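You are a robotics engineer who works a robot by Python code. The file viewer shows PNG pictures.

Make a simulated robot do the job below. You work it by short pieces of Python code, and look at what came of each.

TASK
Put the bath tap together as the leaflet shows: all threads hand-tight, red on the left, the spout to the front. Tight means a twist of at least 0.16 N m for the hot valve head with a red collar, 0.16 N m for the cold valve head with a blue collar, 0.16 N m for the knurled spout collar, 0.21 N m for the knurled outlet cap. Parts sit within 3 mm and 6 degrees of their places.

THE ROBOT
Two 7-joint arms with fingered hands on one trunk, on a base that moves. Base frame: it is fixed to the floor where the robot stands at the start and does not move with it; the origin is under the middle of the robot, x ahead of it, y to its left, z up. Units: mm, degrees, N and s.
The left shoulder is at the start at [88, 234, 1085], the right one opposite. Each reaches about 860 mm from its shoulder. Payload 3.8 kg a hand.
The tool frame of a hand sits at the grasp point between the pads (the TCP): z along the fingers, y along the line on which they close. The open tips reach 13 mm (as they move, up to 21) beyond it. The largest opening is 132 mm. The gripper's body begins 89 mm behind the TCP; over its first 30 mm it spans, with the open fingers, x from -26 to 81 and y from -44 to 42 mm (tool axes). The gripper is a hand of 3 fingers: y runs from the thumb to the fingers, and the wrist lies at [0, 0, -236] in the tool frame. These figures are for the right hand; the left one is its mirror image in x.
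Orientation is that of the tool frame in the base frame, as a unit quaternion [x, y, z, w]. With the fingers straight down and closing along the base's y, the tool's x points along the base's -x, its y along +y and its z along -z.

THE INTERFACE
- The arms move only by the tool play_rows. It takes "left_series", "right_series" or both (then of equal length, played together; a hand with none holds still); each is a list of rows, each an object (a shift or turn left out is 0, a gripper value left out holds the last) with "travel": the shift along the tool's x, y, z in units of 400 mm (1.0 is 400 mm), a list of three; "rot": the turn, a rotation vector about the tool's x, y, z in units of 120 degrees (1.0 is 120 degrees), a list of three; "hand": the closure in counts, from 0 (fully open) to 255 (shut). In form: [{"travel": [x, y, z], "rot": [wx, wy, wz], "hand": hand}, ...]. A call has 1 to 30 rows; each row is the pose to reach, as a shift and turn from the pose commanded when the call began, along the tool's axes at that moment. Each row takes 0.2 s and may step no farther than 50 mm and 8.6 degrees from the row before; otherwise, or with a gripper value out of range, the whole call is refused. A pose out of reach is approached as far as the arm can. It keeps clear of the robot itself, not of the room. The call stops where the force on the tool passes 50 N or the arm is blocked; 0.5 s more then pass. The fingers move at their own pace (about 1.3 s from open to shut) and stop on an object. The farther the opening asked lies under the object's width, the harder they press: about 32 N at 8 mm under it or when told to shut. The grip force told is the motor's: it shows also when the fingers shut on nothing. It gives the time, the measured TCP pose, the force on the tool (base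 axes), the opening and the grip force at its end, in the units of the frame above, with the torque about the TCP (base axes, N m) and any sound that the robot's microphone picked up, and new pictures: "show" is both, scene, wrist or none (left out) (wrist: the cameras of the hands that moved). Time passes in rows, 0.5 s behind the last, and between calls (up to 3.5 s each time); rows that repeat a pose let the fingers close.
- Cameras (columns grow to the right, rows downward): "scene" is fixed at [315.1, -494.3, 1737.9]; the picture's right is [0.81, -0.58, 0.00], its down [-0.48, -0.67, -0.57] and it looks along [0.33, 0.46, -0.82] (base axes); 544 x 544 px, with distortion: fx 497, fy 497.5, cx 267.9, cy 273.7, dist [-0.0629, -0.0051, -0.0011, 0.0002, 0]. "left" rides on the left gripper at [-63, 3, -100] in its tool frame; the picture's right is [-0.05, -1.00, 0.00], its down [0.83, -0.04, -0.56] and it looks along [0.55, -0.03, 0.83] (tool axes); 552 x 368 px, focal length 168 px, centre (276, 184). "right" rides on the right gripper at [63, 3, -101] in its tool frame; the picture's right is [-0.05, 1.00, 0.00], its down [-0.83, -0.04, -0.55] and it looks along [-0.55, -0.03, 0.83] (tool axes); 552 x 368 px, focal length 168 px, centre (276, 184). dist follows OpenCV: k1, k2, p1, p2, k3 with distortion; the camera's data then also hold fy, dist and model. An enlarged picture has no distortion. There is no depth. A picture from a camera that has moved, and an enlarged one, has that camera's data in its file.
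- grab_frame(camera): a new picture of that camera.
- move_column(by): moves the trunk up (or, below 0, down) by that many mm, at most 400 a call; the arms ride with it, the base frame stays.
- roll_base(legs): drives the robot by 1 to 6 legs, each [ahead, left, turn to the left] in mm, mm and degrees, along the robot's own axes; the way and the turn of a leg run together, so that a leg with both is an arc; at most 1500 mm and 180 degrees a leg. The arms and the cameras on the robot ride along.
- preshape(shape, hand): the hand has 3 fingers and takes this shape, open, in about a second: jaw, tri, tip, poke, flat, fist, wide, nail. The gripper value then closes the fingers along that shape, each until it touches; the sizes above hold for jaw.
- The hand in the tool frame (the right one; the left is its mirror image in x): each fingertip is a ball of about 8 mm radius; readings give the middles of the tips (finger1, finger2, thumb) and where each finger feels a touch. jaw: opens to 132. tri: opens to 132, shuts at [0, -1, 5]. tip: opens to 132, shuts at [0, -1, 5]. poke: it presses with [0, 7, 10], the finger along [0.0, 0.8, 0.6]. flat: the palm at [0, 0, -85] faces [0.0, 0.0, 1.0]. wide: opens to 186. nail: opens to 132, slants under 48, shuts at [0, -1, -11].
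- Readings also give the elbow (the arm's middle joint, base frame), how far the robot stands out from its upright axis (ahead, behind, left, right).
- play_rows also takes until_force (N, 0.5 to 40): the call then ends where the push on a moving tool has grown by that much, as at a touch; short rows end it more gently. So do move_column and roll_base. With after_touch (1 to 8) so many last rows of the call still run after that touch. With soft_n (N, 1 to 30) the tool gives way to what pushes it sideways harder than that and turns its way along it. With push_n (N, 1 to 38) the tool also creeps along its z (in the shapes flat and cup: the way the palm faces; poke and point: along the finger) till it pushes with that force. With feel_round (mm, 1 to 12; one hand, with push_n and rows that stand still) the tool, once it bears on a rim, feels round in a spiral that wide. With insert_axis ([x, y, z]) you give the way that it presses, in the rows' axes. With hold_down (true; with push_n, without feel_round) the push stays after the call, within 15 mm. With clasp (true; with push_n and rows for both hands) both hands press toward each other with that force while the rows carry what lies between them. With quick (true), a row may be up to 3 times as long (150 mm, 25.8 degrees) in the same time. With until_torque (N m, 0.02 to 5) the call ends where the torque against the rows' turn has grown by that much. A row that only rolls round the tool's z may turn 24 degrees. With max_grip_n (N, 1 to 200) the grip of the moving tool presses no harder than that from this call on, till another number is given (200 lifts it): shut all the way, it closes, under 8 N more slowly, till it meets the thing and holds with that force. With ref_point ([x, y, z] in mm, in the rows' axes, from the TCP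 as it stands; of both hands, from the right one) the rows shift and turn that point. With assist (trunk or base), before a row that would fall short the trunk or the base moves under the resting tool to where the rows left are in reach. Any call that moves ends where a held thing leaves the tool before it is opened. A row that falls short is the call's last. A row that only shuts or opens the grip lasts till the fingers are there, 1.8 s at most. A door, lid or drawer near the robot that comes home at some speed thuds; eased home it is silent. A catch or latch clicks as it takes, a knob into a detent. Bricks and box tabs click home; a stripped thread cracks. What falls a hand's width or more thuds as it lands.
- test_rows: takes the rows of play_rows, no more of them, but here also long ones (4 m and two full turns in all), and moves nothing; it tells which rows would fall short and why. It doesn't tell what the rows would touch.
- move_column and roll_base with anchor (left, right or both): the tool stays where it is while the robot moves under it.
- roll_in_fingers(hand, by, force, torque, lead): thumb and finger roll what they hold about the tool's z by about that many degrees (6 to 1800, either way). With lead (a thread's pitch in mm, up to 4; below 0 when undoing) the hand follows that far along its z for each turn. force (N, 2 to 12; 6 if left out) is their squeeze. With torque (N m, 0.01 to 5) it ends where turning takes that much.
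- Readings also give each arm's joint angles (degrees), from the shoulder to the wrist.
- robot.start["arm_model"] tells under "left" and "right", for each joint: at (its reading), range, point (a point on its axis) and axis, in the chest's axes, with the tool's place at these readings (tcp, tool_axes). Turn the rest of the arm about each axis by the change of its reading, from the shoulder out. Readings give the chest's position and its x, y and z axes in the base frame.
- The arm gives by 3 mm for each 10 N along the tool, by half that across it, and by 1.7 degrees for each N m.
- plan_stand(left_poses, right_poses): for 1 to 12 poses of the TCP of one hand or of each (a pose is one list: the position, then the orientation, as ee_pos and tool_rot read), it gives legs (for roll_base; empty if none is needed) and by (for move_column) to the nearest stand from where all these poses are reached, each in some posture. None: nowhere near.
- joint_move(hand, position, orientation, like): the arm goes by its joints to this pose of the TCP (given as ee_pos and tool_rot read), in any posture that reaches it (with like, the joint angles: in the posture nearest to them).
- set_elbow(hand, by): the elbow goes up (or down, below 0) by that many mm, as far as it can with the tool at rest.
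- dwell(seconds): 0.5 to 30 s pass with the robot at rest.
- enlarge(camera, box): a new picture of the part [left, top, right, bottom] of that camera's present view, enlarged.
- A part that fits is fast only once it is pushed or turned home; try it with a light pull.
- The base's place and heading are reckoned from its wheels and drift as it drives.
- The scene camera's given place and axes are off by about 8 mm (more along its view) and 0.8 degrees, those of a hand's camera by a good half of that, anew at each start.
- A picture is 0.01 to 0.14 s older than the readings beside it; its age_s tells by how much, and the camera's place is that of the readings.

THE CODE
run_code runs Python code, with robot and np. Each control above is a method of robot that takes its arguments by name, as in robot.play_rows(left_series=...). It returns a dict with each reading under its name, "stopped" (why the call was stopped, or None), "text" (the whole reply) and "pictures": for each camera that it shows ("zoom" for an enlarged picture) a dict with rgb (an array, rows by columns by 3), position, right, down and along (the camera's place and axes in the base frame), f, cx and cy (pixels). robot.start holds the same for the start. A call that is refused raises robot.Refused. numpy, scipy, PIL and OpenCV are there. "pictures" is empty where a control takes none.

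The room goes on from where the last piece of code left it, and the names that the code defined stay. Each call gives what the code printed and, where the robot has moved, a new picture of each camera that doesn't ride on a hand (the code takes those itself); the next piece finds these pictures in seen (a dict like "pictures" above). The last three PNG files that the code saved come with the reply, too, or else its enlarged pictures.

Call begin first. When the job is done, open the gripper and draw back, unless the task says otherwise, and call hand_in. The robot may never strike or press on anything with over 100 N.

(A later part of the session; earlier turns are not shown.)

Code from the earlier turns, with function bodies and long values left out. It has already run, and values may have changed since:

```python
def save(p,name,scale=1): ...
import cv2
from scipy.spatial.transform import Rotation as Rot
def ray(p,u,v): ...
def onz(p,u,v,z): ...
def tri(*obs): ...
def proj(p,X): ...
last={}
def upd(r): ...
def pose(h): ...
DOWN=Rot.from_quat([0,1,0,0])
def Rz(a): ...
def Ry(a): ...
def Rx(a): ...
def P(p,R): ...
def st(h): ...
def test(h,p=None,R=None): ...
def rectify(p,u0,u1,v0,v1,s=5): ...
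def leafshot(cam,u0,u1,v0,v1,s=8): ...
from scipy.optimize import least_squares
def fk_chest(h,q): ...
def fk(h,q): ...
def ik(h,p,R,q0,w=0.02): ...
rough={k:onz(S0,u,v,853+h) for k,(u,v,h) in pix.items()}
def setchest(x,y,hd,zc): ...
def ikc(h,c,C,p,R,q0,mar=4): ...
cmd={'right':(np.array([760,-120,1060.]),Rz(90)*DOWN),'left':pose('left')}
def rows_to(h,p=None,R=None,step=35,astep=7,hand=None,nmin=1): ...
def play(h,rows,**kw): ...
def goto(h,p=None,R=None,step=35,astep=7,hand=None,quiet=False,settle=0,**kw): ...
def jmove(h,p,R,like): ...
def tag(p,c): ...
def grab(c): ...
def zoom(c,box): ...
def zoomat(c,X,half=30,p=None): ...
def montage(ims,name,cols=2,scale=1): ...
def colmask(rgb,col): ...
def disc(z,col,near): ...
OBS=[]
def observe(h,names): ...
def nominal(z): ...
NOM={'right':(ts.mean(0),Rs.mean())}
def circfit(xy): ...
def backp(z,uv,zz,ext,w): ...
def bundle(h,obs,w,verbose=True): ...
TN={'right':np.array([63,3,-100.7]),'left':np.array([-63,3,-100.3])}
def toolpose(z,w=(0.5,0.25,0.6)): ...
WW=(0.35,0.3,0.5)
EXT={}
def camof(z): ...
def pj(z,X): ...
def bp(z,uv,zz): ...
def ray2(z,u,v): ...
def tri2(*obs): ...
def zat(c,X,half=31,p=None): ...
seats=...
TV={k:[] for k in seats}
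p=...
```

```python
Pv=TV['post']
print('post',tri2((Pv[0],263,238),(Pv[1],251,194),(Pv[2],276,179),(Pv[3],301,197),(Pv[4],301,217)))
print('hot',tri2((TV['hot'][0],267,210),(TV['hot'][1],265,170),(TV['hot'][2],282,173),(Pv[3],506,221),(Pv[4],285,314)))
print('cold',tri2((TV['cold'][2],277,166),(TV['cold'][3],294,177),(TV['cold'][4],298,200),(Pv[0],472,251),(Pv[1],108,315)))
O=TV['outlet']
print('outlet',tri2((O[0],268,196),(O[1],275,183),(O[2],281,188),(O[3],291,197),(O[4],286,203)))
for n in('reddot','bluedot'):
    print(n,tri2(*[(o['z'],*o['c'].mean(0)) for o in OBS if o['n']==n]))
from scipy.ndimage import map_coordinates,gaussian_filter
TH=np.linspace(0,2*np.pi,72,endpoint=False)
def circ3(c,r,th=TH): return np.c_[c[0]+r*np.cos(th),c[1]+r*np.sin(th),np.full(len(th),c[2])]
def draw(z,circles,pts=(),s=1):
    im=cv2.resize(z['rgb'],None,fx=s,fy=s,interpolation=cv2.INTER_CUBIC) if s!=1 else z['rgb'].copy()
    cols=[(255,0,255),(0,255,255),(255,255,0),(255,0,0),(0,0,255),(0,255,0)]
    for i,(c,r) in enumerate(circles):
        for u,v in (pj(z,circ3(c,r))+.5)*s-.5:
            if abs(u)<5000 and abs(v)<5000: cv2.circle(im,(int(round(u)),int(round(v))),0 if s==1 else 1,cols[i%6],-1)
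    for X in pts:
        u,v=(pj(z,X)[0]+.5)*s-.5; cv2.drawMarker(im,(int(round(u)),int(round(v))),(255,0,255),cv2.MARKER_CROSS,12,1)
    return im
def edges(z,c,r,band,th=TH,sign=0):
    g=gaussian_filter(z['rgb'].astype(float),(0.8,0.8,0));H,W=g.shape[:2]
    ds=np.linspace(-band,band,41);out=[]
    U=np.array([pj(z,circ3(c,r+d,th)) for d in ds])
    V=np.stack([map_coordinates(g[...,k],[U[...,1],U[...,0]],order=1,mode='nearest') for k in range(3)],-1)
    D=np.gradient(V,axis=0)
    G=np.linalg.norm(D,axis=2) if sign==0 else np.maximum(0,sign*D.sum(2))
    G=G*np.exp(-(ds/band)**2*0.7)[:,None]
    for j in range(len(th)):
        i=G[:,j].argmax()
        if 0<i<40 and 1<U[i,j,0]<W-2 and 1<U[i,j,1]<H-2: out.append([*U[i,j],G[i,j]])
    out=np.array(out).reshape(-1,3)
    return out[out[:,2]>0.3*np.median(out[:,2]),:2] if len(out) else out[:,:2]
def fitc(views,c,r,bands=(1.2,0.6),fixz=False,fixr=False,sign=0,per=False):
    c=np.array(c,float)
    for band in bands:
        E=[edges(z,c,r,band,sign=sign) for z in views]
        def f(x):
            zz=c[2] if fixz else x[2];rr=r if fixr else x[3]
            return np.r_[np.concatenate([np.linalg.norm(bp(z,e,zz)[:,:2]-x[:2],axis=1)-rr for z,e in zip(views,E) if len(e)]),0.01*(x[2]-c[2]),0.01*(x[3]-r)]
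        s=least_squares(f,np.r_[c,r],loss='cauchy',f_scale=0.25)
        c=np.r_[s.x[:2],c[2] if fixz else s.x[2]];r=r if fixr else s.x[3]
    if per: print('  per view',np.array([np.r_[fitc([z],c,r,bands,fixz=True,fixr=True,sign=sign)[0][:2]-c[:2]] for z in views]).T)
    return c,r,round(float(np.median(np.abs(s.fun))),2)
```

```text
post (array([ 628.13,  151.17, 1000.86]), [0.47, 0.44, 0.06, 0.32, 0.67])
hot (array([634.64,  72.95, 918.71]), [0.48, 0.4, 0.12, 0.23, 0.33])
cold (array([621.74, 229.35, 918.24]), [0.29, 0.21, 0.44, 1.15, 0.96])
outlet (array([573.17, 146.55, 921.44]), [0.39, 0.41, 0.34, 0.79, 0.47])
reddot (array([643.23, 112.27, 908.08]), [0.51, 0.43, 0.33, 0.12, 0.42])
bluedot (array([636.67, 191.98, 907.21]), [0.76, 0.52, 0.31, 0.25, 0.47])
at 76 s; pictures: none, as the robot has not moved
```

```python
SEAT=dict(hot=np.array([634.64,72.95,918.7]),cold=np.array([621.74,229.35,918.3]),outlet=np.array([573.17,146.55,921.4]),post=np.array([628.13,151.17,1000.9]))
ims=[]
for k,views,rs in (('hot',TV['hot'][:3],(15.5,11.5)),('cold',TV['cold'][2:],(15.5,11.5)),('outlet',O,(10,7.5))):
    cs=[]
    for r in rs:
        c,r,e=fitc(views,SEAT[k],r,per=True);print(k,c,r,e);cs.append((c,r))
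    ims+=[draw(views[0],cs),draw(views[2],cs)]
montage(ims,'a.png',2)
goto('right',[640,60,1060],Rz(180)*DOWN,quiet=True)
goto('right',[800,-120,1000],Rz(120)*DOWN)
ims=[]
for sh in('tip','tri','nail','jaw'):
    r=upd(robot.preshape(shape=sh,hand='right'));print(sh,r['right_fingertips'],r['right_finger_gap'])
    for hv in(180,215,235,255):
        r=play('right',[{'hand':hv}]);print(' ',hv,r['right_fingertips'],r['right_finger_gap'],r['right_finger_force'])
        if hv==215: ims.append(zoom('right',[186,120,366,240]))
montage(ims,'b.png',2)
```

```text
per view [[ 0.13 -0.13 -0.22]
 [ 0.23 -0.11  0.11]]
hot [634.63  73.65 921.21] 15.231861593745736 0.14
  per view [[ 0.15 -0.   -0.17]
 [ 0.21 -0.2   0.19]]
hot [634.57  73.72 922.79] 11.26686145062229 0.12
  per view [[-0.08 -0.1   0.11]
 [ 0.06  0.04 -0.08]]
cold [621.6  229.26 918.73] 15.145346314139104 0.13
  per view [[ 0.01  0.   -0.04]
 [ 0.05 -0.07  0.  ]]
cold [621.26 228.9  919.44] 11.50460020159266 0.03
  per view [[-0.02  0.11 -0.07  0.04 -0.3 ]
 [ 0.34 -0.25 -0.02 -0.16  0.24]]
outlet [573.44 146.59 922.37] 10.371854189376162 0.1
  per view [[ 0.42  0.27 -0.   -0.22 -0.32]
 [ 0.47 -0.06  0.02 -0.23  0.13]]
outlet [573.6  146.5  922.04] 7.4009394640704835 0.14
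right p [ 800.  -120.4  998.6] ypr [120.16   0.31   0.08] F [0.4, -0.3, 0.4] T [0.01, 0.03, 0.02] gap 131.7 gf 0.0 q [96.5, 94.3, -75.1, 103.1, -76.4, 88.3, 30.8] stop None
tip [[11.6, 73.8, 5.5], [-12.0, 73.5, 5.1], [0.0, -75.1, 3.0]] 131.7
  180 [[11.6, 24.0, 5.2], [-11.3, 23.5, 5.2], [0.1, -24.2, 2.5]] 34.1 0.0
  215 [[12.1, 15.4, 4.8], [-11.9, 15.5, 4.9], [0.4, -14.7, 2.9]] 19.7 0.0
  235 [[12.7, 10.6, 4.1], [-13.0, 10.1, 4.8], [-0.1, -10.1, 1.9]] 10.5 0.1
  255 [[12.1, 3.5, 3.5], [-12.2, 3.9, 3.8], [-0.1, -4.0, 2.1]] 0.2 32.0
tri [[11.7, 66.5, 7.8], [-12.2, 71.1, 7.1], [0.1, -69.9, 6.7]] 131.9
  180 [[12.6, 26.1, 5.6], [-12.1, 25.8, 4.3], [0.2, -27.8, 3.8]] 38.3 0.2
  215 [[12.2, 13.6, 3.5], [-11.9, 13.6, 4.3], [-0.5, -12.5, 2.9]] 18.4 0.0
  235 [[11.8, 13.0, 4.4], [-11.9, 12.0, 4.9], [0.5, -12.4, 3.3]] 11.3 0.0
  255 [[11.9, 4.1, 2.8], [-11.7, 4.7, 4.0], [-0.3, -2.8, 3.0]] 0.0 31.9
nail [[11.8, 65.0, 7.8], [-12.4, 70.9, 6.5], [-0.5, -67.8, 8.0]] 131.6
  180 [[11.6, 27.2, -11.3], [-12.7, 27.0, -10.7], [0.4, -28.4, -11.9]] 37.7 0.1
  215 [[12.0, 16.5, -11.2], [-11.4, 17.2, -10.4], [0.2, -18.9, -13.7]] 19.5 0.0
  235 [[12.0, 10.2, -12.4], [-11.9, 11.3, -12.3], [-0.4, -11.4, -13.1]] 7.9 0.0
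  255 [[12.6, 2.6, -12.8], [-12.6, 3.4, -13.1], [-0.8, -4.2, -14.9]] 0.1 31.8
jaw [[12.7, 66.9, 8.1], [-12.9, 68.8, 7.0], [-0.3, -67.8, 7.5]] 125.7
  180 [[12.2, 22.2, 4.2], [-11.6, 23.2, 4.2], [0.4, -23.7, 3.4]] 34.5 0.1
  215 [[11.8, 16.6, 5.1], [-12.3, 17.0, 5.0], [0.1, -17.8, 3.6]] 18.0 0.0
  235 [[12.0, 12.3, 5.0], [-11.3, 12.3, 5.2], [0.0, -12.6, 4.4]] 8.7 0.0
  255 [[11.8, 1.9, 4.6], [-11.4, 2.0, 4.3], [0.2, -3.6, 1.2]] 0.1 31.7
at 108 s; pictures: scene, a.png, b.png
```

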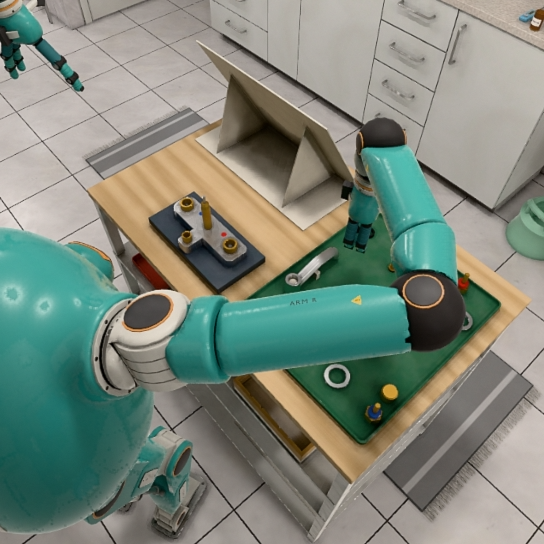

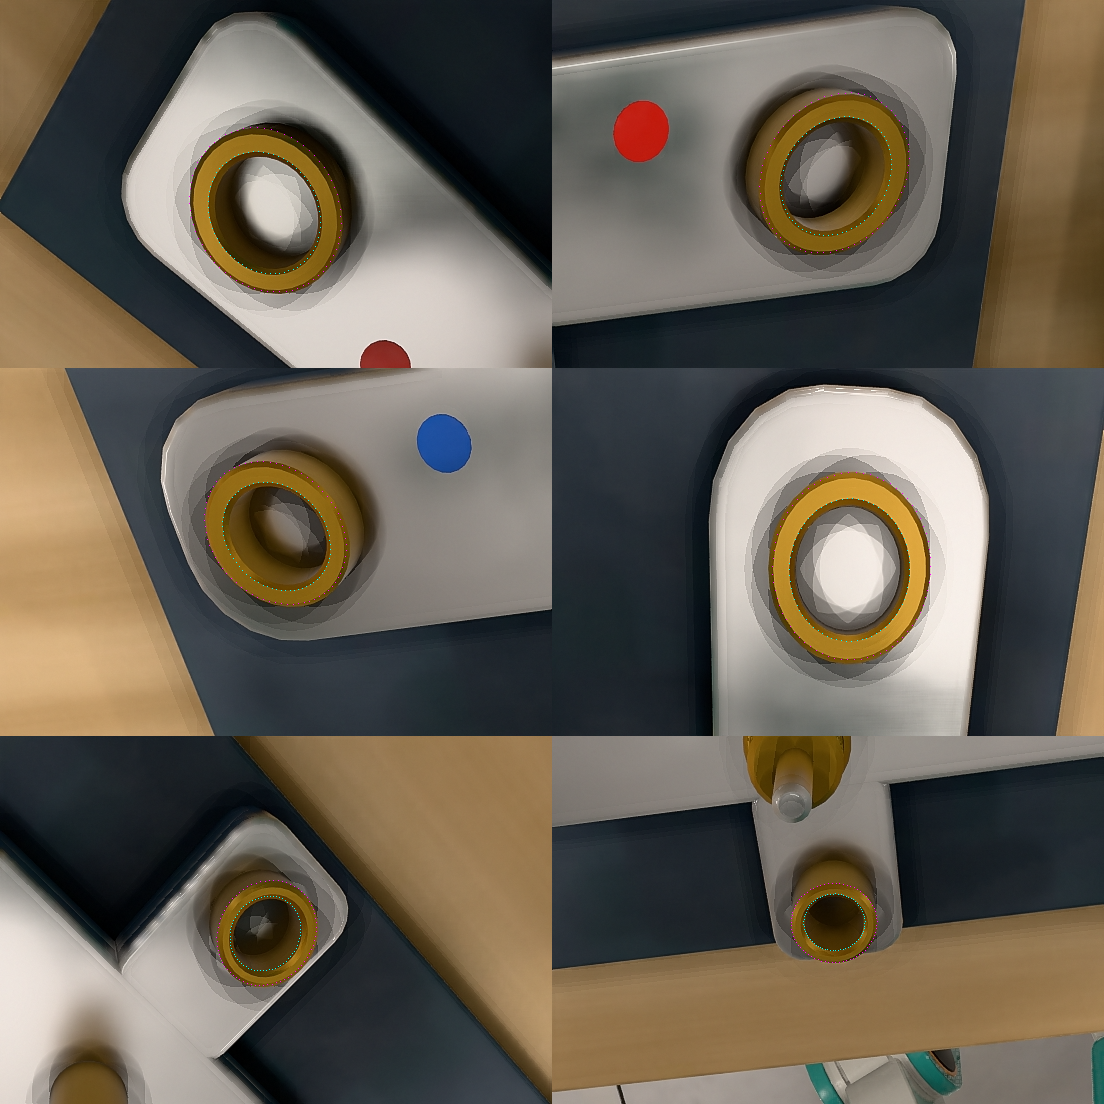

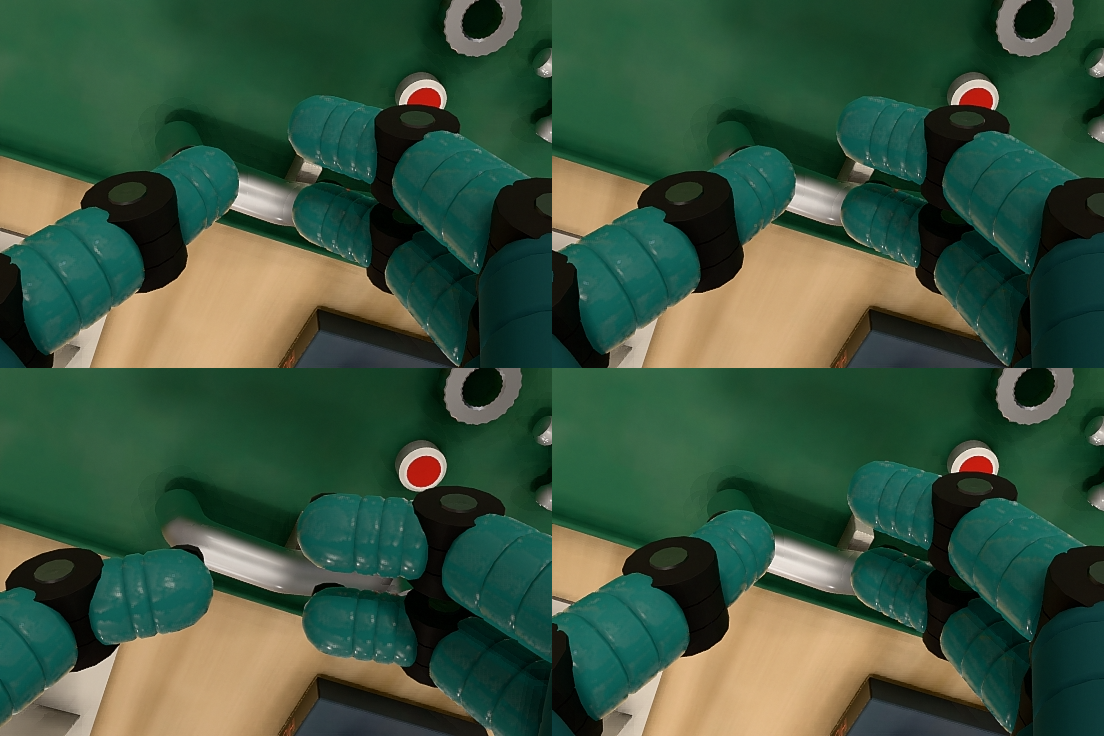

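```python
play('right',[{'hand':0}])
def horiz(az,pitch=0,h='left'):
    z=Rz(az).apply([np.cos(np.radians(pitch)),0,-np.sin(np.radians(pitch))]); up=Rz(az).apply([np.sin(np.radians(pitch)),0,np.cos(np.radians(pitch))])
    x=-up if h=='left' else up
    return Rot.from_matrix(np.c_[x,np.cross(z,x),z])
RL=horiz(-55); PL=np.array([450,410,1005])-RL.apply(TN['left'])
print(PL); cmd['left']=pose('left'); st('left')
for q0_ in (last['left_joint angles'],[60,50,-50,90,-60,60,-60]):
    q,e=ik('left',PL+[0,0,60],RL,np.array(q0_));print(q,e,fk('left',q)[2][3])
test('left',PL+[0,0,80],RL)
```

```text
[505.07 326.12 942.  ]
left p [ 469.6  436.  1186. ] ypr [30.05 -9.91 -0.28] F [-0.1, 0.3, 0.2] T [0.02, 0.04, 0.0] gap 131.9 gf 0.1 q [107.7, 76.0, -46.0, 104.2, -73.3, 114.4, -30.9] stop None
[  26.22   23.91   15.47  110.18  -69.7    84.7  -146.23] 0.026743247294056895 [144.67 383.34 859.94]
[  23.72   38.76    4.28  110.01  -57.91   70.17 -153.54] 0.018807132797554013 [101.86 437.45 897.42]
every row is in reach
left fingertips at the last pose, as now bent (base frame): [[569.0, 364.0, 1035.0], [569.0, 364.0, 1011.0], [446.0, 280.0, 1023.0]]
at 109 s; pictures: scene
```

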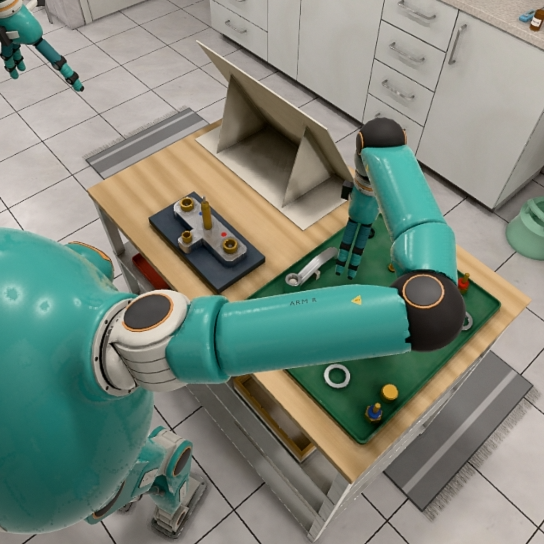

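```python
goto('left',PL+[0,0,90],RL,astep=6);print(last['left_elbow']);print(fk('left',last['left_joint angles'])[2])
p=grab('left');save(p,'a.png',2)
```

```text
code32:2: UserWarning: Gimbal lock detected. Setting third angle to zero since it is not possible to uniquely determine all angles.
  goto('left',PL+[0,0,90],RL,astep=6);print(last['left_elbow']);print(fk('left',last['left_joint angles'])[2])
left p [ 504.9  325.  1032.3] ypr [-54.94 -90.     0.  ] F [0.6, 0.1, -0.5] T [0.0, 0.01, -0.01] gap 131.9 gf 0.0 q [28.3, 67.2, -15.8, 113.3, -27.2, 49.0, -172.9] stop None
[69.5, 523.4, 1018.4]
[[ 155.28  167.68 1142.69]
 [ 129.94  231.84 1142.16]
 [ 103.77  317.12 1104.76]
 [  71.13  523.91 1015.39]
 [ 169.29  541.04 1012.85]
 [ 369.67  520.02 1031.59]
 [ 401.38  475.08 1031.54]]
at 114 s; pictures: scene, a.png
```

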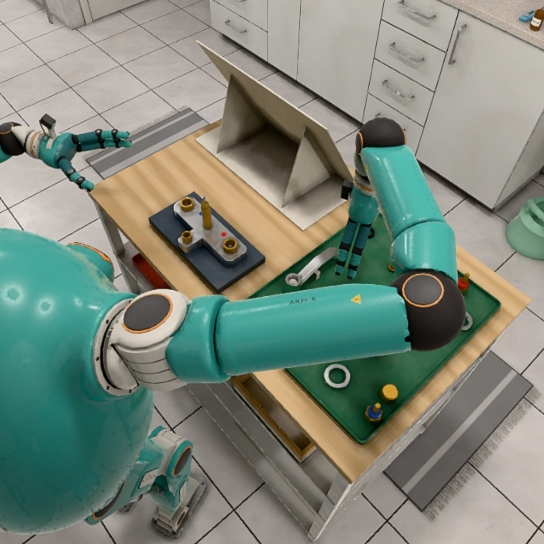

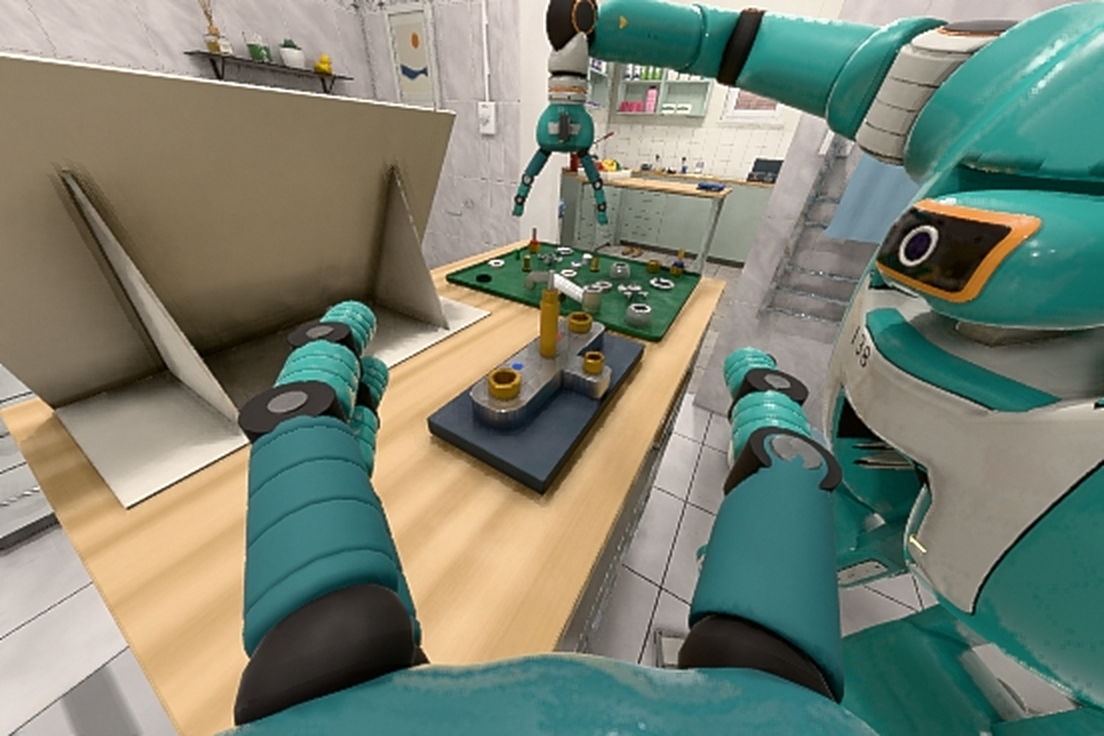

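```python
import warnings; warnings.filterwarnings('ignore')
NOM['left']=(TN['left'],nominal(grab('left'))[1]); EXT['left']=NOM['left']
def lviews():
    p=grab('left'); return [zat('left',SEAT['cold'],31,p),zat('left',(SEAT['hot']+SEAT['outlet'])/2,31,p),zat('left',SEAT['post']-[0,0,20],31,p)]
LV1=lviews()
test('left',PL,RL)
goto('left',PL,RL,step=20,settle=2);print(last['left_elbow'])
LV2=lviews()
cs=[(SEAT['cold'],15.2),(SEAT['hot'],15.2),(SEAT['outlet'],10.3),(SEAT['post'],3)]
montage([draw(z,cs) for pair in zip(LV1,LV2) for z in pair],'a.png',2)
```

```text
every row is in reach
left fingertips at the last pose, as now bent (base frame): [[569.0, 364.0, 955.0], [569.0, 364.0, 931.0], [446.0, 280.0, 943.0]]
left p [506.5 326.4 942.6] ypr [-54.87 -90.     0.  ] F [0.0, -0.2, 0.2] T [0.01, 0.0, 0.0] gap 131.9 gf 0.0 q [22.3, 49.2, -10.8, 104.0, -44.4, 60.8, -172.8] stop None
[79.2, 470.1, 930.1]
at 115 s; pictures: scene, a.png
```

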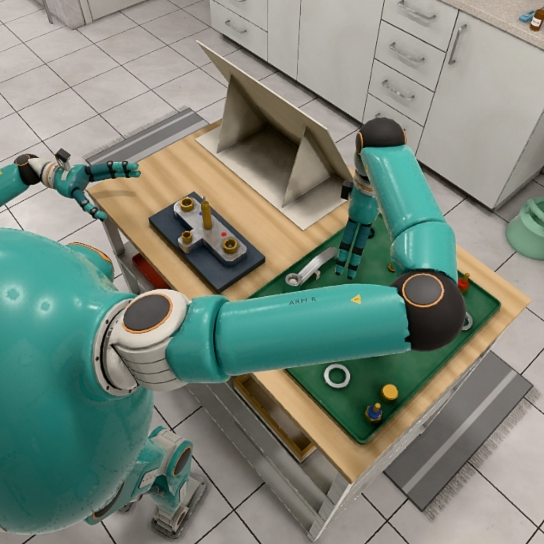

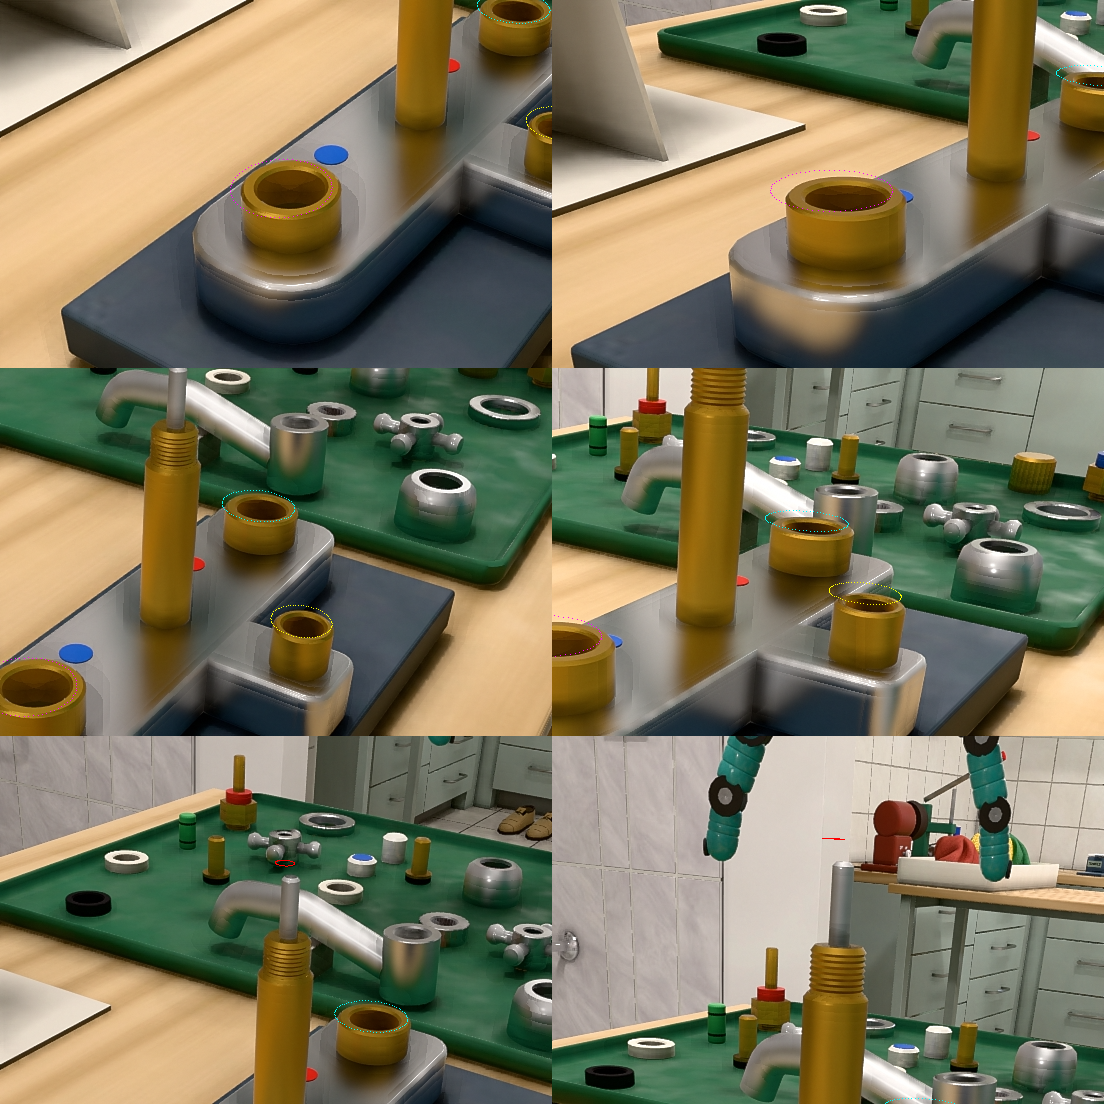

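```python
BD=np.array([636.67,191.98,907.5]);BC=np.array([832.69,-243.73,877.0])
pts=dict(cold=SEAT['cold'],hot=SEAT['hot'],outlet=SEAT['outlet'],post=SEAT['post'],bd=BD,bc=BC)
LO=[(LV1[0],'cold',291,185),(LV1[0],'bd',331,155),(LV1[1],'hot',260,142),(LV1[1],'outlet',301,258),(LV1[1],'bd',76,285),(LV1[2],'post',290,142),(LV1[2],'hot',373,284),(LV1[2],'bc',362,122),
    (LV2[0],'cold',293,193),(LV2[1],'hot',259,159),(LV2[1],'outlet',316,234),(LV2[2],'post',291,126),(LV2[1],'bc',233,92),(LV2[2],'bc',351,312)]
names=list(pts)
def f(x):
    EXT['left']=(NOM['left'][0]+x[:3],NOM['left'][1]*Rot.from_rotvec(x[3:6],degrees=True))
    res=[]
    for z,n,u,v in LO: res+=list(pj(z,pts[n]+[0,0,x[6+names.index(n)]])[0]-[u,v])
    return np.r_[res,x[:3]/4,x[3:6]/0.5,x[6:]/0.7]
s=least_squares(f,np.zeros(12));f(s.x);print(s.x,'\n',s.fun[:28].reshape(-1,2).T)
```

```text
[-4.41  2.44 -4.45 -0.03  0.11 -0.34  1.47  0.59  0.21 -1.25 -1.55  0.38] 
 [[-1.76 -0.47  1.14  2.59 -0.67  1.02  0.84 -0.38 -1.44  0.01  0.78 -0.45 -0.88 -0.18]
 [ 0.4  -0.91 -0.82 -1.17 -0.41 -2.06 -0.32  0.69  0.58  1.5   1.39  0.9   0.09 -0.31]]
at 115 s; pictures: none, as the robot has not moved
```

```python
SEAT['hot'][2]=919.4;SEAT['cold'][2]=919.4;SEAT['outlet'][2]=921.6;SEAT['post'][2]=999.8
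SEAT['hot'][:2]=[634.6,73.2];SEAT['cold'][:2]=[621.6,229.3];SEAT['outlet'][:2]=[573.4,146.6]
r=upd(robot.preshape(shape='tip',hand='right'))
goto('right',[790,-125,895],Rz(90)*DOWN,hand=205,settle=2)
r=goto('right',[790,-125,865],step=1.5,until_force=2.5);print(r['text'])
zl=zat('left',[790,-125,870]);save(zl,'a.png',2)
goto('right',[790,-125,950],hand=0)
```

```text
right p [ 789.7 -125.   895.4] ypr [90.16  0.08  0.08] F [-0.3, 0.1, -0.2] T [0.04, 0.0, 0.0] gap 34.5 gf 6.6 q [88.3, 93.4, -82.1, 107.7, -82.8, 73.3, 63.2] stop None
right p [ 789.4 -124.4  879. ] ypr [90.16  0.08  0.08] F [0.9, 0.6, 1.1] T [0.01, 0.02, -0.02] gap 26.2 gf 0.1 q [86.6, 92.5, -82.6, 107.4, -84.1, 71.4, 63.5] stop stopped in row 13 (right hand): the force on the tool changed by as much as was asked; the commanded pose now lies on the row's line, as far along as the tool got
clock: 121.1
left_ee_pos: [506.4, 326.3, 942.8]
left_tool_rot: [0.325, 0.627, -0.328, 0.627]
left_force: [-1.0, 0.2, -0.1]
left_wrist_torque: [0.02, 0.01, -0.02]
left_finger_gap: 131.9
left_finger_force: 0.1
left_shape: jaw
left_fingertips: [[-12.6, 74.7, 5.5], [12.1, 74.1, 4.5], [-0.3, -74.4, 4.4]]
left_joint angles: [22.4, 49.3, -10.8, 104.1, -44.3, 60.7, -172.8]
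left_elbow: [78.4, 469.8, 927.0]
right_ee_pos: [789.4, -124.4, 879.0]
right_tool_rot: [0.708, -0.706, 0.0, 0.001]
right_force: [0.9, 0.6, 1.1]
right_wrist_torque: [0.01, 0.02, -0.02]
right_finger_gap: 26.2
right_finger_force: 0.1
right_shape: tip
right_fingertips: [[11.8, 20.9, 4.8], [-11.8, 21.1, 4.4], [-0.6, -22.2, 4.4]]
right_touch: [-, -, [-0.9, -24.6, 15.1]]
right_joint angles: [86.6, 92.5, -82.6, 107.4, -84.1, 71.4, 63.5]
right_elbow: [637.9, -365.6, 1208.7]
right joints allow a turn about the tool's z of: [100.0, -230.0]
trunk travel left (down, up): [-445.0, 37.0]
robot x, y, heading: [213.7, 2.6, 29.9]
stands out: [500.0, 280.0, 553.0, 604.0]
chest position: [225.0, 7.3, 1148.4]
chest axes: [[0.8323, 0.4777, -0.2811], [-0.4978, 0.8673, 0.0], [0.2438, 0.1399, 0.9597]]
stops so far: 1
stopped in row 13 (right hand): the force on the tool changed by as much as was asked; the commanded pose now lies on the row's line, as far along as the tool got
right p [ 791.6 -126.   950.4] ypr [90.16  0.    0.  ] F [0.4, 0.4, 0.4] T [-0.02, 0.01, 0.03] gap 123.7 gf 0.2 q [92.0, 95.7, -77.5, 107.6, -78.9, 81.0, 62.1] stop None
at 122 s; pictures: scene, a.png
```

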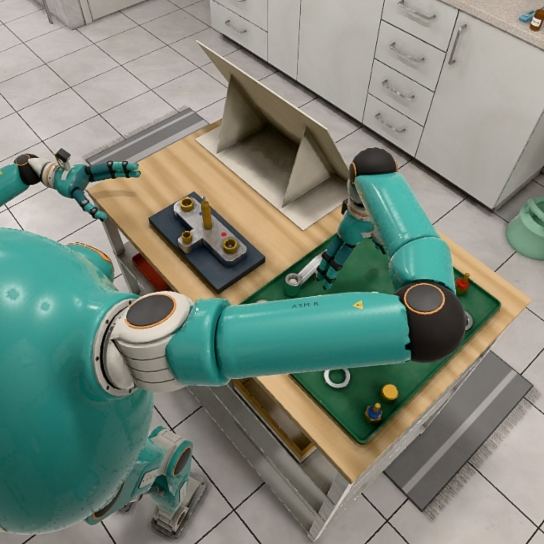

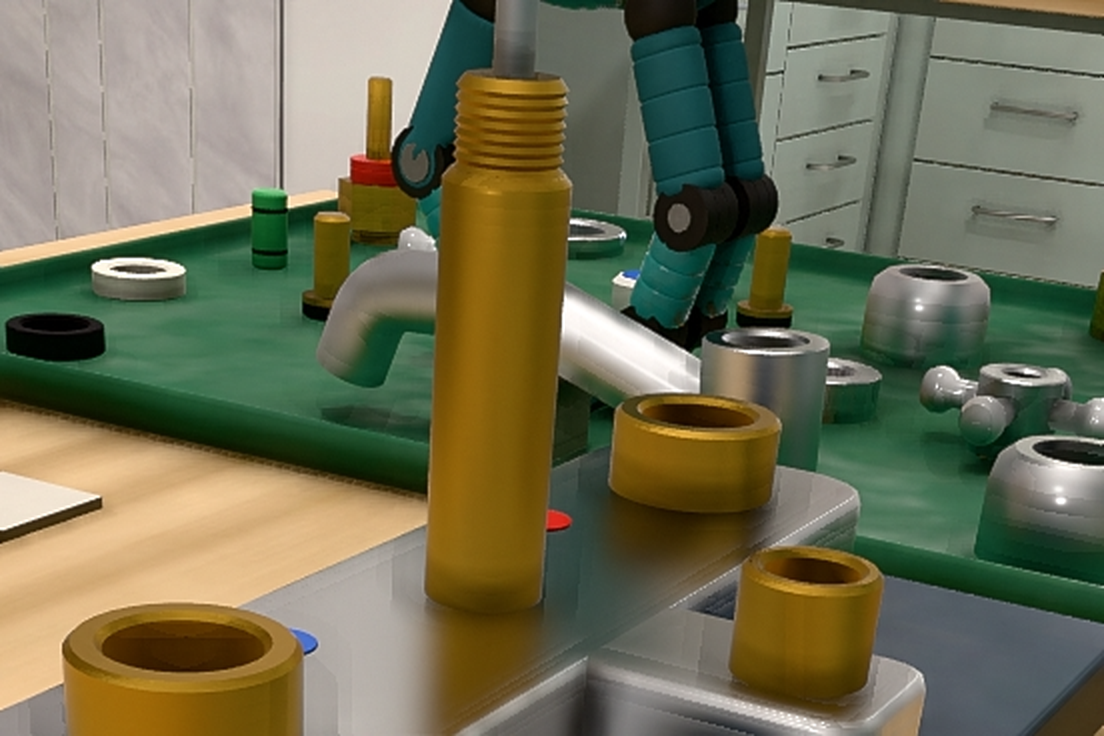

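```python
MAT=863.5
def play(h,rows,**kw):
    r=upd(robot.play_rows(**{h+'_series':rows},**kw))
    p0,R0=cmd[h]; row=rows[-1]
    p=p0+R0.apply(np.array(row.get('travel',[0,0,0]))*400); R=R0*Rot.from_rotvec(np.array(row.get('rot',[0,0,0]))*120,degrees=True)
    pm,Rm=pose(h)
    if r['stopped'] or 'push_n' in kw or 'soft_n' in kw: cmd[h]=(pm,Rm)
    else:
        if np.linalg.norm(p-pm)>4: print('NOTE cmd-meas',p-pm,r['text'].split('\n')[-1])
        elif (np.linalg.norm(p-p0)>20 or (R*R0.inv()).magnitude()>0.3) and np.linalg.norm(last[h+'_force'])<2.5:
            p=p+0.2*(pm-p);R=Rot.from_rotvec(0.2*(Rm*R.inv()).as_rotvec())*R
        cmd[h]=(p,R)
    return r
def st(h):
    p,R=pose(h)
    e=(R*DOWN.inv()).as_euler('ZYX',degrees=True)
    print(h,'p',p,'ypr',e,'F',last[h+'_force'],'T',last[h+'_wrist_torque'],'gap',last[h+'_finger_gap'],'gf',last[h+'_finger_force'],'q',np.round(last[h+'_joint angles']).astype(int),(last.get('stopped') or '')[:110])
def yawof(h='right'): return (cmd[h][1]*DOWN.inv()).as_euler('ZYX',degrees=True)[0]
def D(yaw): return Rz(yaw)*DOWN
for k in rough: rough[k]=rough[k]+np.array([-0.5,-5,0])
PV={}
def views(name,X,yaws,hz=950,half=31):
    out=[]
    for yaw in yaws:
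        goto('right',[X[0],X[1],hz],D(yaw),quiet=True,settle=2)
        out.append(zat('right',X,half))
    PV[name]=out; return out
for k in('green','jumpA'): test('right',[*rough[k][:2],880],D(90))
v=views('jumpB',rough['jumpB']+[0,0,8],(130,30))
v+=views('jumpA',rough['jumpA']+[0,0,8],(30,130)); st('right')
montage(PV['jumpB'][:2]+PV['jumpA'],'a.png',2)
```

```text
every row is in reach
right fingertips at the last pose, as now bent (base frame): [[899.0, -211.0, 876.0], [900.0, -187.0, 875.0], [1046.0, -199.0, 877.0]]
every row is in reach
right fingertips at the last pose, as now bent (base frame): [[832.0, -159.0, 875.0], [833.0, -135.0, 874.0], [979.0, -148.0, 877.0]]
right p [ 905.6 -147.7  951.2] ypr [130.05  -0.15  -0.06] F [-0.1, 1.2, 0.3] T [-0.01, -0.01, -0.01] gap 131.8 gf 0.1 q [ 86  84 -66  76 -83  89   2]
at 133 s; pictures: scene, a.png
```

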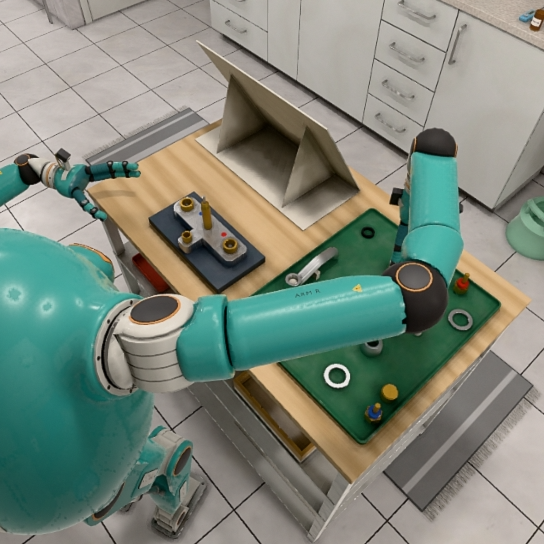

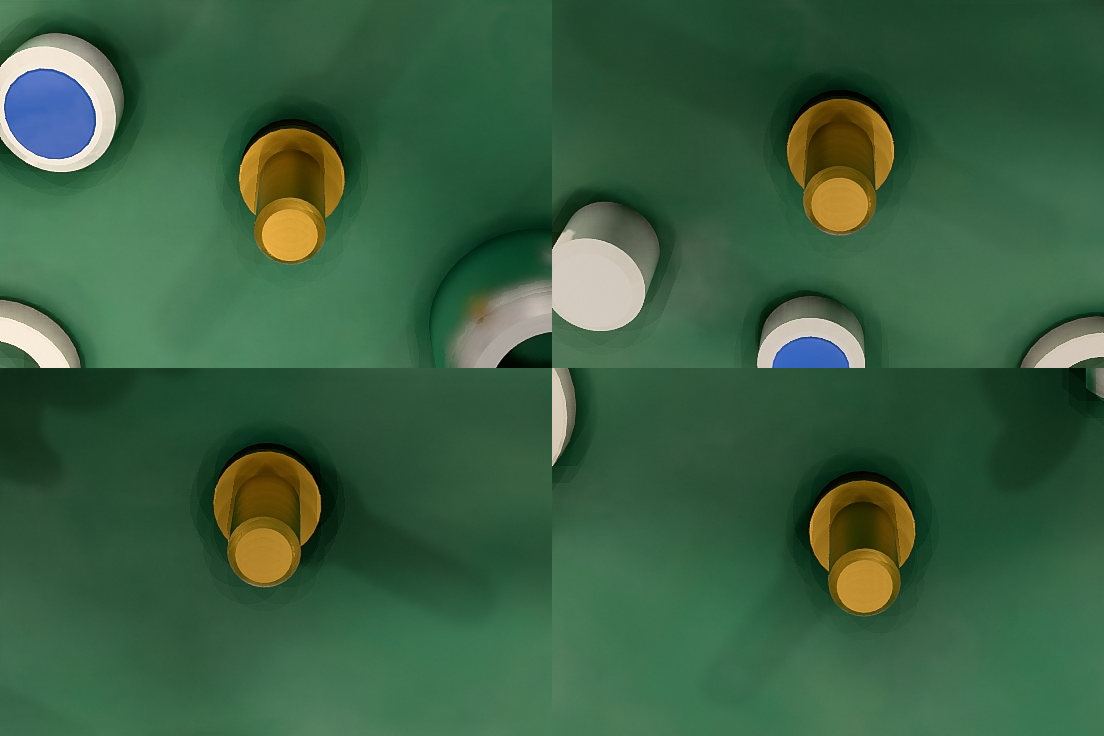

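```python
A,B=PV['jumpA'],PV['jumpB']
tb,e=tri2((B[0],290,235),(B[1],287,205));print(tb,e)
ta,e=tri2((A[0],263,187),(A[1],313,217));print(ta,e)
ims=[]
for V,t in((B,tb),(A,ta)):
    c1=fitc(V,t,4.8,per=True);print('top',c1)
    c2=fitc(V,[t[0],t[1],MAT+7],10,per=True);print('disc',c2)
    ims+=[draw(z,[c1[:2],c2[:2],(np.r_[t[:2],MAT],9)]) for z in V]
montage(ims,'a.png',2)
```

```text
[ 791.19 -257.47  896.73] [0.68, 0.68]
[ 899.63 -150.85  896.41] [0.3, 0.3]
Traceback (most recent call last):
  File "code37", line 7, in <module>
    c1=fitc(V,t,4.8,per=True);print('top',c1)
  File "code29", line 44, in fitc
    if per: print('  per view',np.array([np.r_[fitc([z],c,r,bands,fixz=True,fixr=True,sign=sign)[0][:2]-c[:2]] for z in views]).T)
                                               ~~~~^^^^^^^^^^^^^^^^^^^^^^^^^^^^^^^^^^^^^^^^^^^^^
  File "code29", line 42, in fitc
    s=least_squares(f,np.r_[c,r],loss='cauchy',f_scale=0.25)
  File "code29", line 41, in f
    return np.r_[np.concatenate([np.linalg.norm(bp(z,e,zz)[:,:2]-x[:2],axis=1)-rr for z,e in zip(views,E) if len(e)]),0.01*(x[2]-c[2]),0.01*(x[3]-r)]
                 ~~~~~~~~~~~~~~^^^^^^^^^^^^^^^^^^^^^^^^^^^^^^^^^^^^^^^^^^^^^^^^^^^^^^^^^^^^^^^^^^^^^^^^^^^^^^^^^^^^^^
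ValueError: need at least one array to concatenate
at 133 s; pictures: none, as the robot has not moved
```

```python
from scipy.optimize import minimize
def gradim(z,sig):
    key=('g',sig)
    if key not in z:
        g=z['rgb'].astype(np.float32)
        g=np.sqrt(g+10)*12
        z[key]=(gaussian_filter(g,(sig,sig,0),order=(0,1,0)),gaussian_filter(g,(sig,sig,0),order=(1,0,0)))
    return z[key]
def cscore(z,c,r,sig,th=TH,cam=None):
    o,Rm=cam if cam else (lambda a:(a[0],a[1].as_matrix()))(camof(z))
    def pr(X):
        k=(X-o)@Rm; return np.c_[z['cx']-0.5+z['f']*k[:,0]/k[:,2],z['cy']-0.5+z['f']*k[:,1]/k[:,2]]
    U=pr(circ3(c,r,th));Tn=pr(circ3(c,r,th+0.01))-U;Tn/=np.linalg.norm(Tn,axis=1)[:,None]
    gx,gy=gradim(z,sig);m1=U[:,0].astype(np.float32)[None];m2=U[:,1].astype(np.float32)[None]
    a=cv2.remap(gx,m1,m2,cv2.INTER_LINEAR)[0];b=cv2.remap(gy,m1,m2,cv2.INTER_LINEAR)[0]
    n=np.linalg.norm(a*Tn[:,1:2]-b*Tn[:,:1],axis=1);t=np.linalg.norm(a*Tn[:,:1]+b*Tn[:,1:2],axis=1)
    return np.sqrt(np.maximum(n-t,0)*sig+0.3).mean()
def cams(views): return [(lambda a:(a[0],a[1].as_matrix()))(camof(z)) for z in views]
def locate(z,model,c0,rng=5,step=0.5,th=TH):
    "model: [(z,r)], one view, xy only"
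    cam=cams([z])[0]
    def sc(xy,sig): return sum(cscore(z,[xy[0],xy[1],zz],r,sig,th,cam) for zz,r in model)
    g=np.arange(-rng,rng+1e-6,step)
    best=max(((sc((c0[0]+a,c0[1]+b),2.0),a,b) for a in g for b in g))
    x0=np.array(c0[:2])+best[1:]
    s=minimize(lambda x:-sc(x,1.0),x0,method='Nelder-Mead',options=dict(initial_simplex=[x0,x0+[.25,0],x0+[0,.25]],xatol=0.02,fatol=1e-3))
    return s.x,-s.fun/len(model)
def rscan(views,c,r0,r1):
    rs=np.arange(r0,r1,0.1);cs=cams(views)
    sc=np.array([np.mean([cscore(z,c,r,1.0,TH,k) for z,k in zip(views,cs)]) for r in rs])
    return [(round(float(rs[i]),1),round(float(sc[i]),2)) for i in range(1,len(rs)-1) if sc[i]>sc[i-1] and sc[i]>sc[i+1] and sc[i]>1.3]
def fit1(z,c,r):
    cam=cams([z])[0];x0=np.r_[c[:2],r]
    for sig,d in((2.5,0.6),(1.0,0.2)):
        s=minimize(lambda x:-cscore(z,[x[0],x[1],c[2]],x[2],sig,TH,cam),x0,method='Nelder-Mead',options=dict(initial_simplex=[x0]+[x0+d*e for e in np.eye(3)],xatol=0.02,fatol=1e-3));x0=s.x
    return x0,-s.fun
def fit2(views,c,r):
    "fit each view, triangulate the centres"
    c=np.array(c,float)
    for it in range(2):
        F=[fit1(z,c,r) for z in views]
        c2,e=tri2(*[(z,*pj(z,np.r_[f[0][:2],c[2]])[0]) for z,f in zip(views,F)])
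        c=c2;r=float(np.mean([f[0][2] for f in F]))
    return c,round(r,2),e,[round(float(f[1]),1) for f in F]
ims=[]
for V,t in((B,tb),(A,ta)):
    c1=fit2(V,t,4.6);print('top',c1)
    c2=fit2(V,[t[0],t[1],MAT+8],9.6);print('disc',c2)
    ims+=[draw(z,[c1[:2],c2[:2],(np.r_[t[:2],MAT],9)]) for z in V]
montage(ims,'a.png',2)
```

```text
top (array([ 791.18, -257.44,  896.69]), 4.59, [0.76, 0.73, 0.02, 0.02], [5.0, 4.8, 0.5, 0.5])
disc (array([ 791.13, -257.44,  871.47]), 9.77, [0.66, 0.63, 0.02, 0.02], [4.8, 4.8, 0.5, 0.5])
top (array([ 899.63, -150.74,  896.61]), 4.56, [0.38, 0.38], [4.2, 4.8])
disc (array([ 899.59, -150.76,  871.59]), 9.8, [0.29, 0.29], [4.9, 5.1])
at 133 s; pictures: a.png
```

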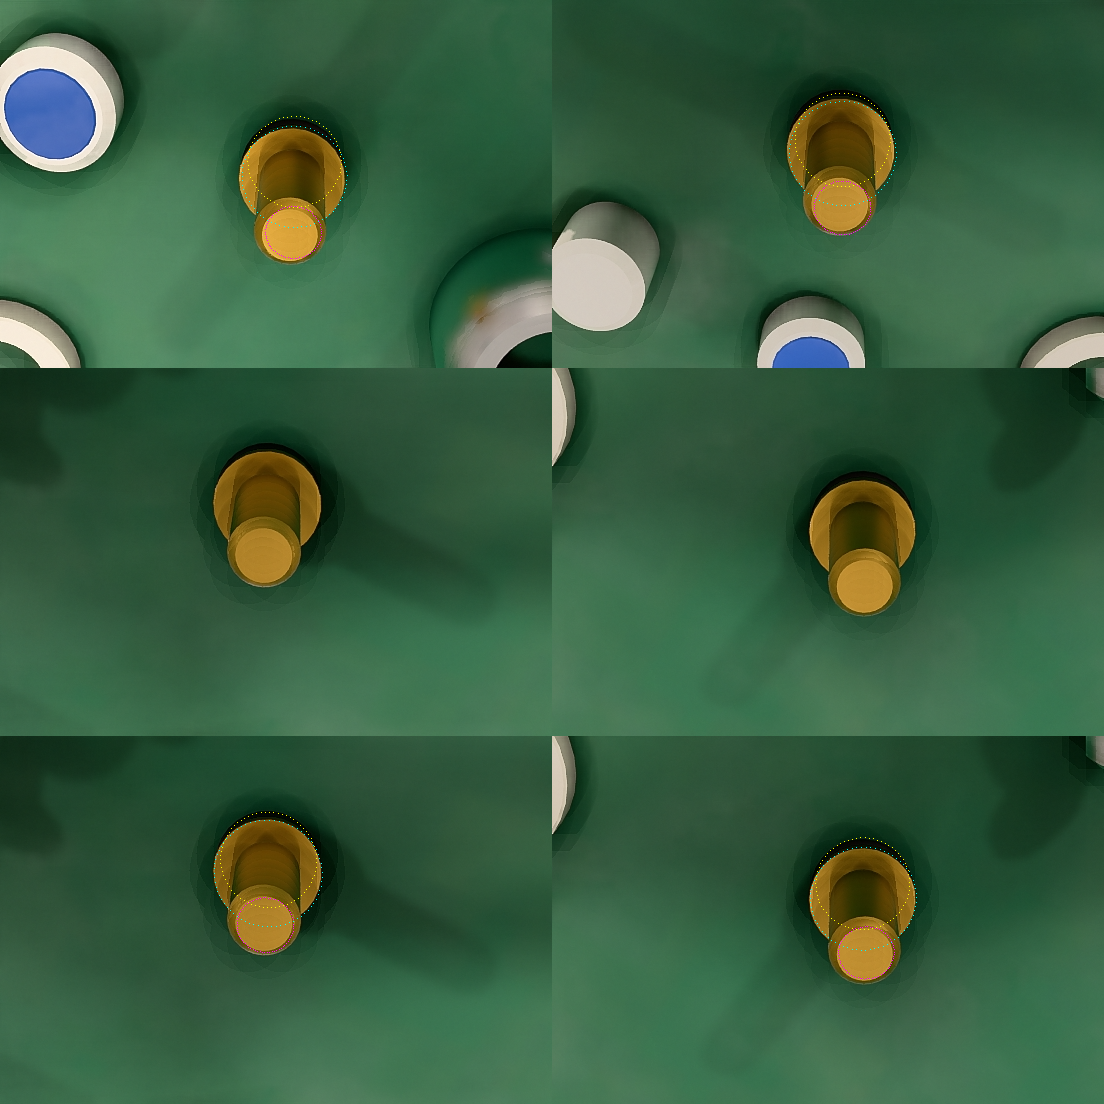

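```python
PV['jumpB']=PV['jumpB'][:2]
def cnt(gap): return int(np.clip(round(255-gap/0.49),0,255))
def yoff(r): return ((r+8)-np.sqrt((r+8)**2-144))/2
def shape(s):
    if last['right_shape']!=s: upd(robot.preshape(shape=s,hand='right'))
def grip(c,**kw):
    r=play('right',[{'hand':int(c)}],**kw); return r
def hinfo(): print('  tips',last['right_fingertips'],'touch',[l for l in last['text'].split('\n') if 'right_touch' in l or 'sound' in l or 'heard' in l],'gap',last['right_finger_gap'],'gf',last['right_finger_force'])
def est():
    z=grab('right'); return toolpose(z,WW)
def approach(c,r,z,yaw,gap,off=None,above=25):
    R=D(yaw);off=yoff(r) if off is None else off
    p=np.array([c[0],c[1],z])-R.apply([0,off,0])
    goto('right',p+[0,0,above+25],R,quiet=True); grip(cnt(gap))
    goto('right',p+[0,0,above],R,quiet=True)
    return p,R
def rz(half=31,zt=10): 
    p,R=cmd['right'];return zat('right',p+R.apply([0,0,zt]),half)
def lz(dz=-10,half=31): return zat('left',cmd['right'][0]+[0,0,dz],half)
JA=np.array([899.6,-150.8,896.6]);JB=np.array([791.2,-257.45,896.6])
p,R=approach(JA,5.8,895,125,30)
goto('right',p,R,step=8,settle=2,until_force=4)
a=rz();hinfo()
r=grip(255,max_grip_n=8);st('right');hinfo()
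b=rz()
goto('right',p+[0,0,60],step=8,settle=1);hinfo()
c=rz();d=lz()
montage([a,b,c,d],'a.png',2)
```

```text
right p [ 902.4 -149.9  895.2] ypr [124.97   0.     0.  ] F [-0.3, 0.0, -0.4] T [0.02, 0.0, -0.01] gap 32.7 gf 0.1 q [ 80  82 -68  77 -84  82   8] 
  tips [[11.1, 24.1, 4.8], [-12.6, 22.3, 5.4], [0.1, -24.7, 4.3]] touch [] gap 32.7 gf 0.1
right p [ 902.4 -150.   895.5] ypr [124.97  -0.05  -0.1 ] F [-0.5, -0.4, -0.3] T [-0.02, 0.01, -0.03] gap 0.0 gf 8.5 q [ 80  82 -68  77 -84  82   8] 
  tips [[12.5, 3.9, 5.2], [-11.9, 4.1, 3.6], [0.3, -3.8, 2.6]] touch [] gap 0.0 gf 8.5
right p [ 902.6 -147.9  954.4] ypr [124.97  -0.05  -0.1 ] F [-0.4, -0.9, -1.0] T [-0.02, -0.02, -0.02] gap 0.0 gf 7.8 q [ 86  84 -67  76 -82  89   8] 
  tips [[11.7, 3.1, 4.9], [-11.9, 4.1, 3.6], [0.3, -3.8, 2.6]] touch [] gap 0.0 gf 7.8
at 142 s; pictures: scene, a.png
```

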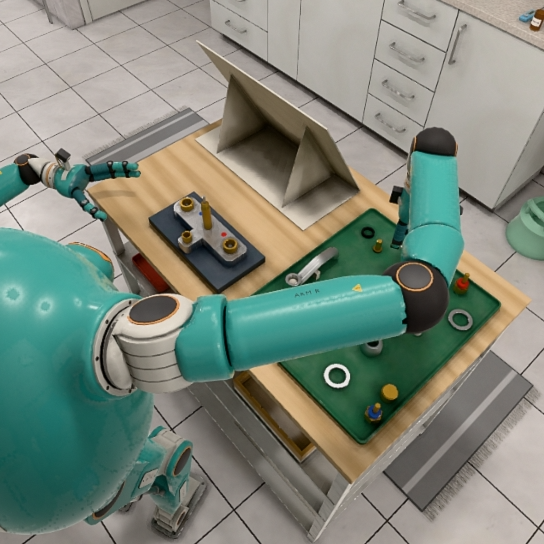

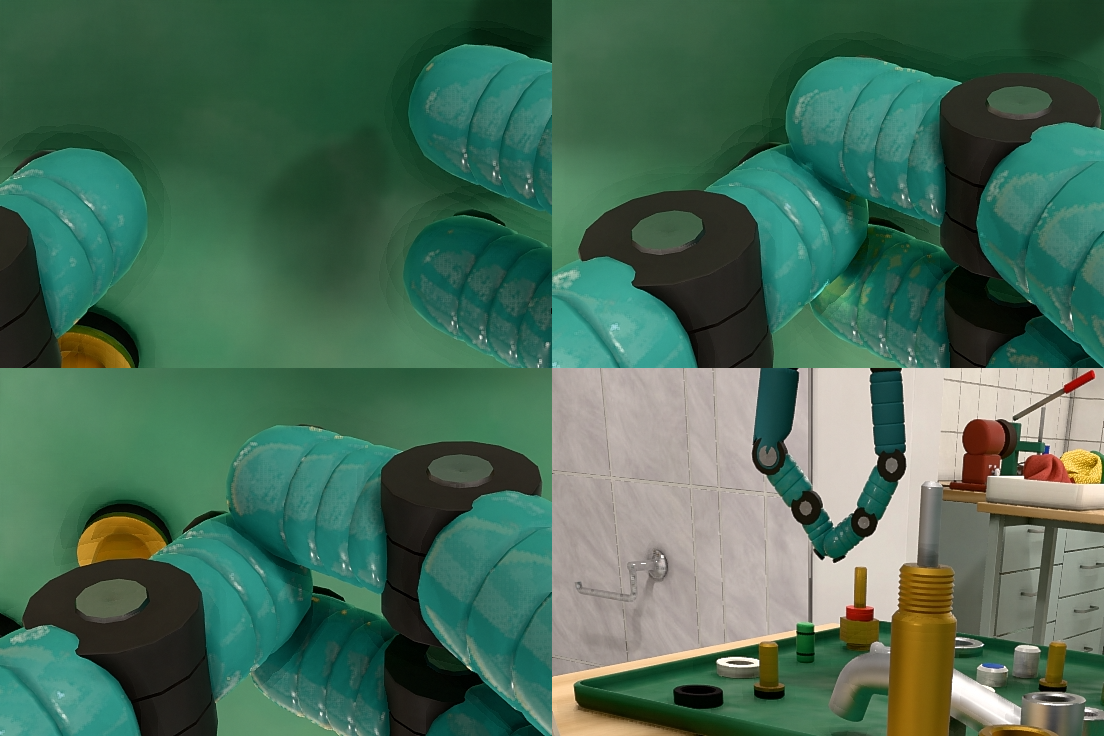

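```python
print(bp(a,[[95,352]],MAT+8),bp(c,[[124,182]],MAT+8))
X=bp(c,[[124,182]],MAT+8)[0]
grip(0)
V=views('jumpA',X+[0,0,8],(125,45))
JM=[(MAT+33.1,4.6),(MAT+8,9.8)]
for z in V: print(locate(z,JM,X))
montage(V+[grab('right'),zoom('scene',[220,190,520,390])['rgb'][:368]],'a.png',2)
```

```text
[[ 907.69 -100.23  871.5 ]] [[908.94 -95.06 871.5 ]]
(array([908.88, -93.09]), np.float64(4.916809214581357))
(array([908.81, -93.13]), np.float64(4.8991691030259314))
at 147 s; pictures: scene, a.png
```

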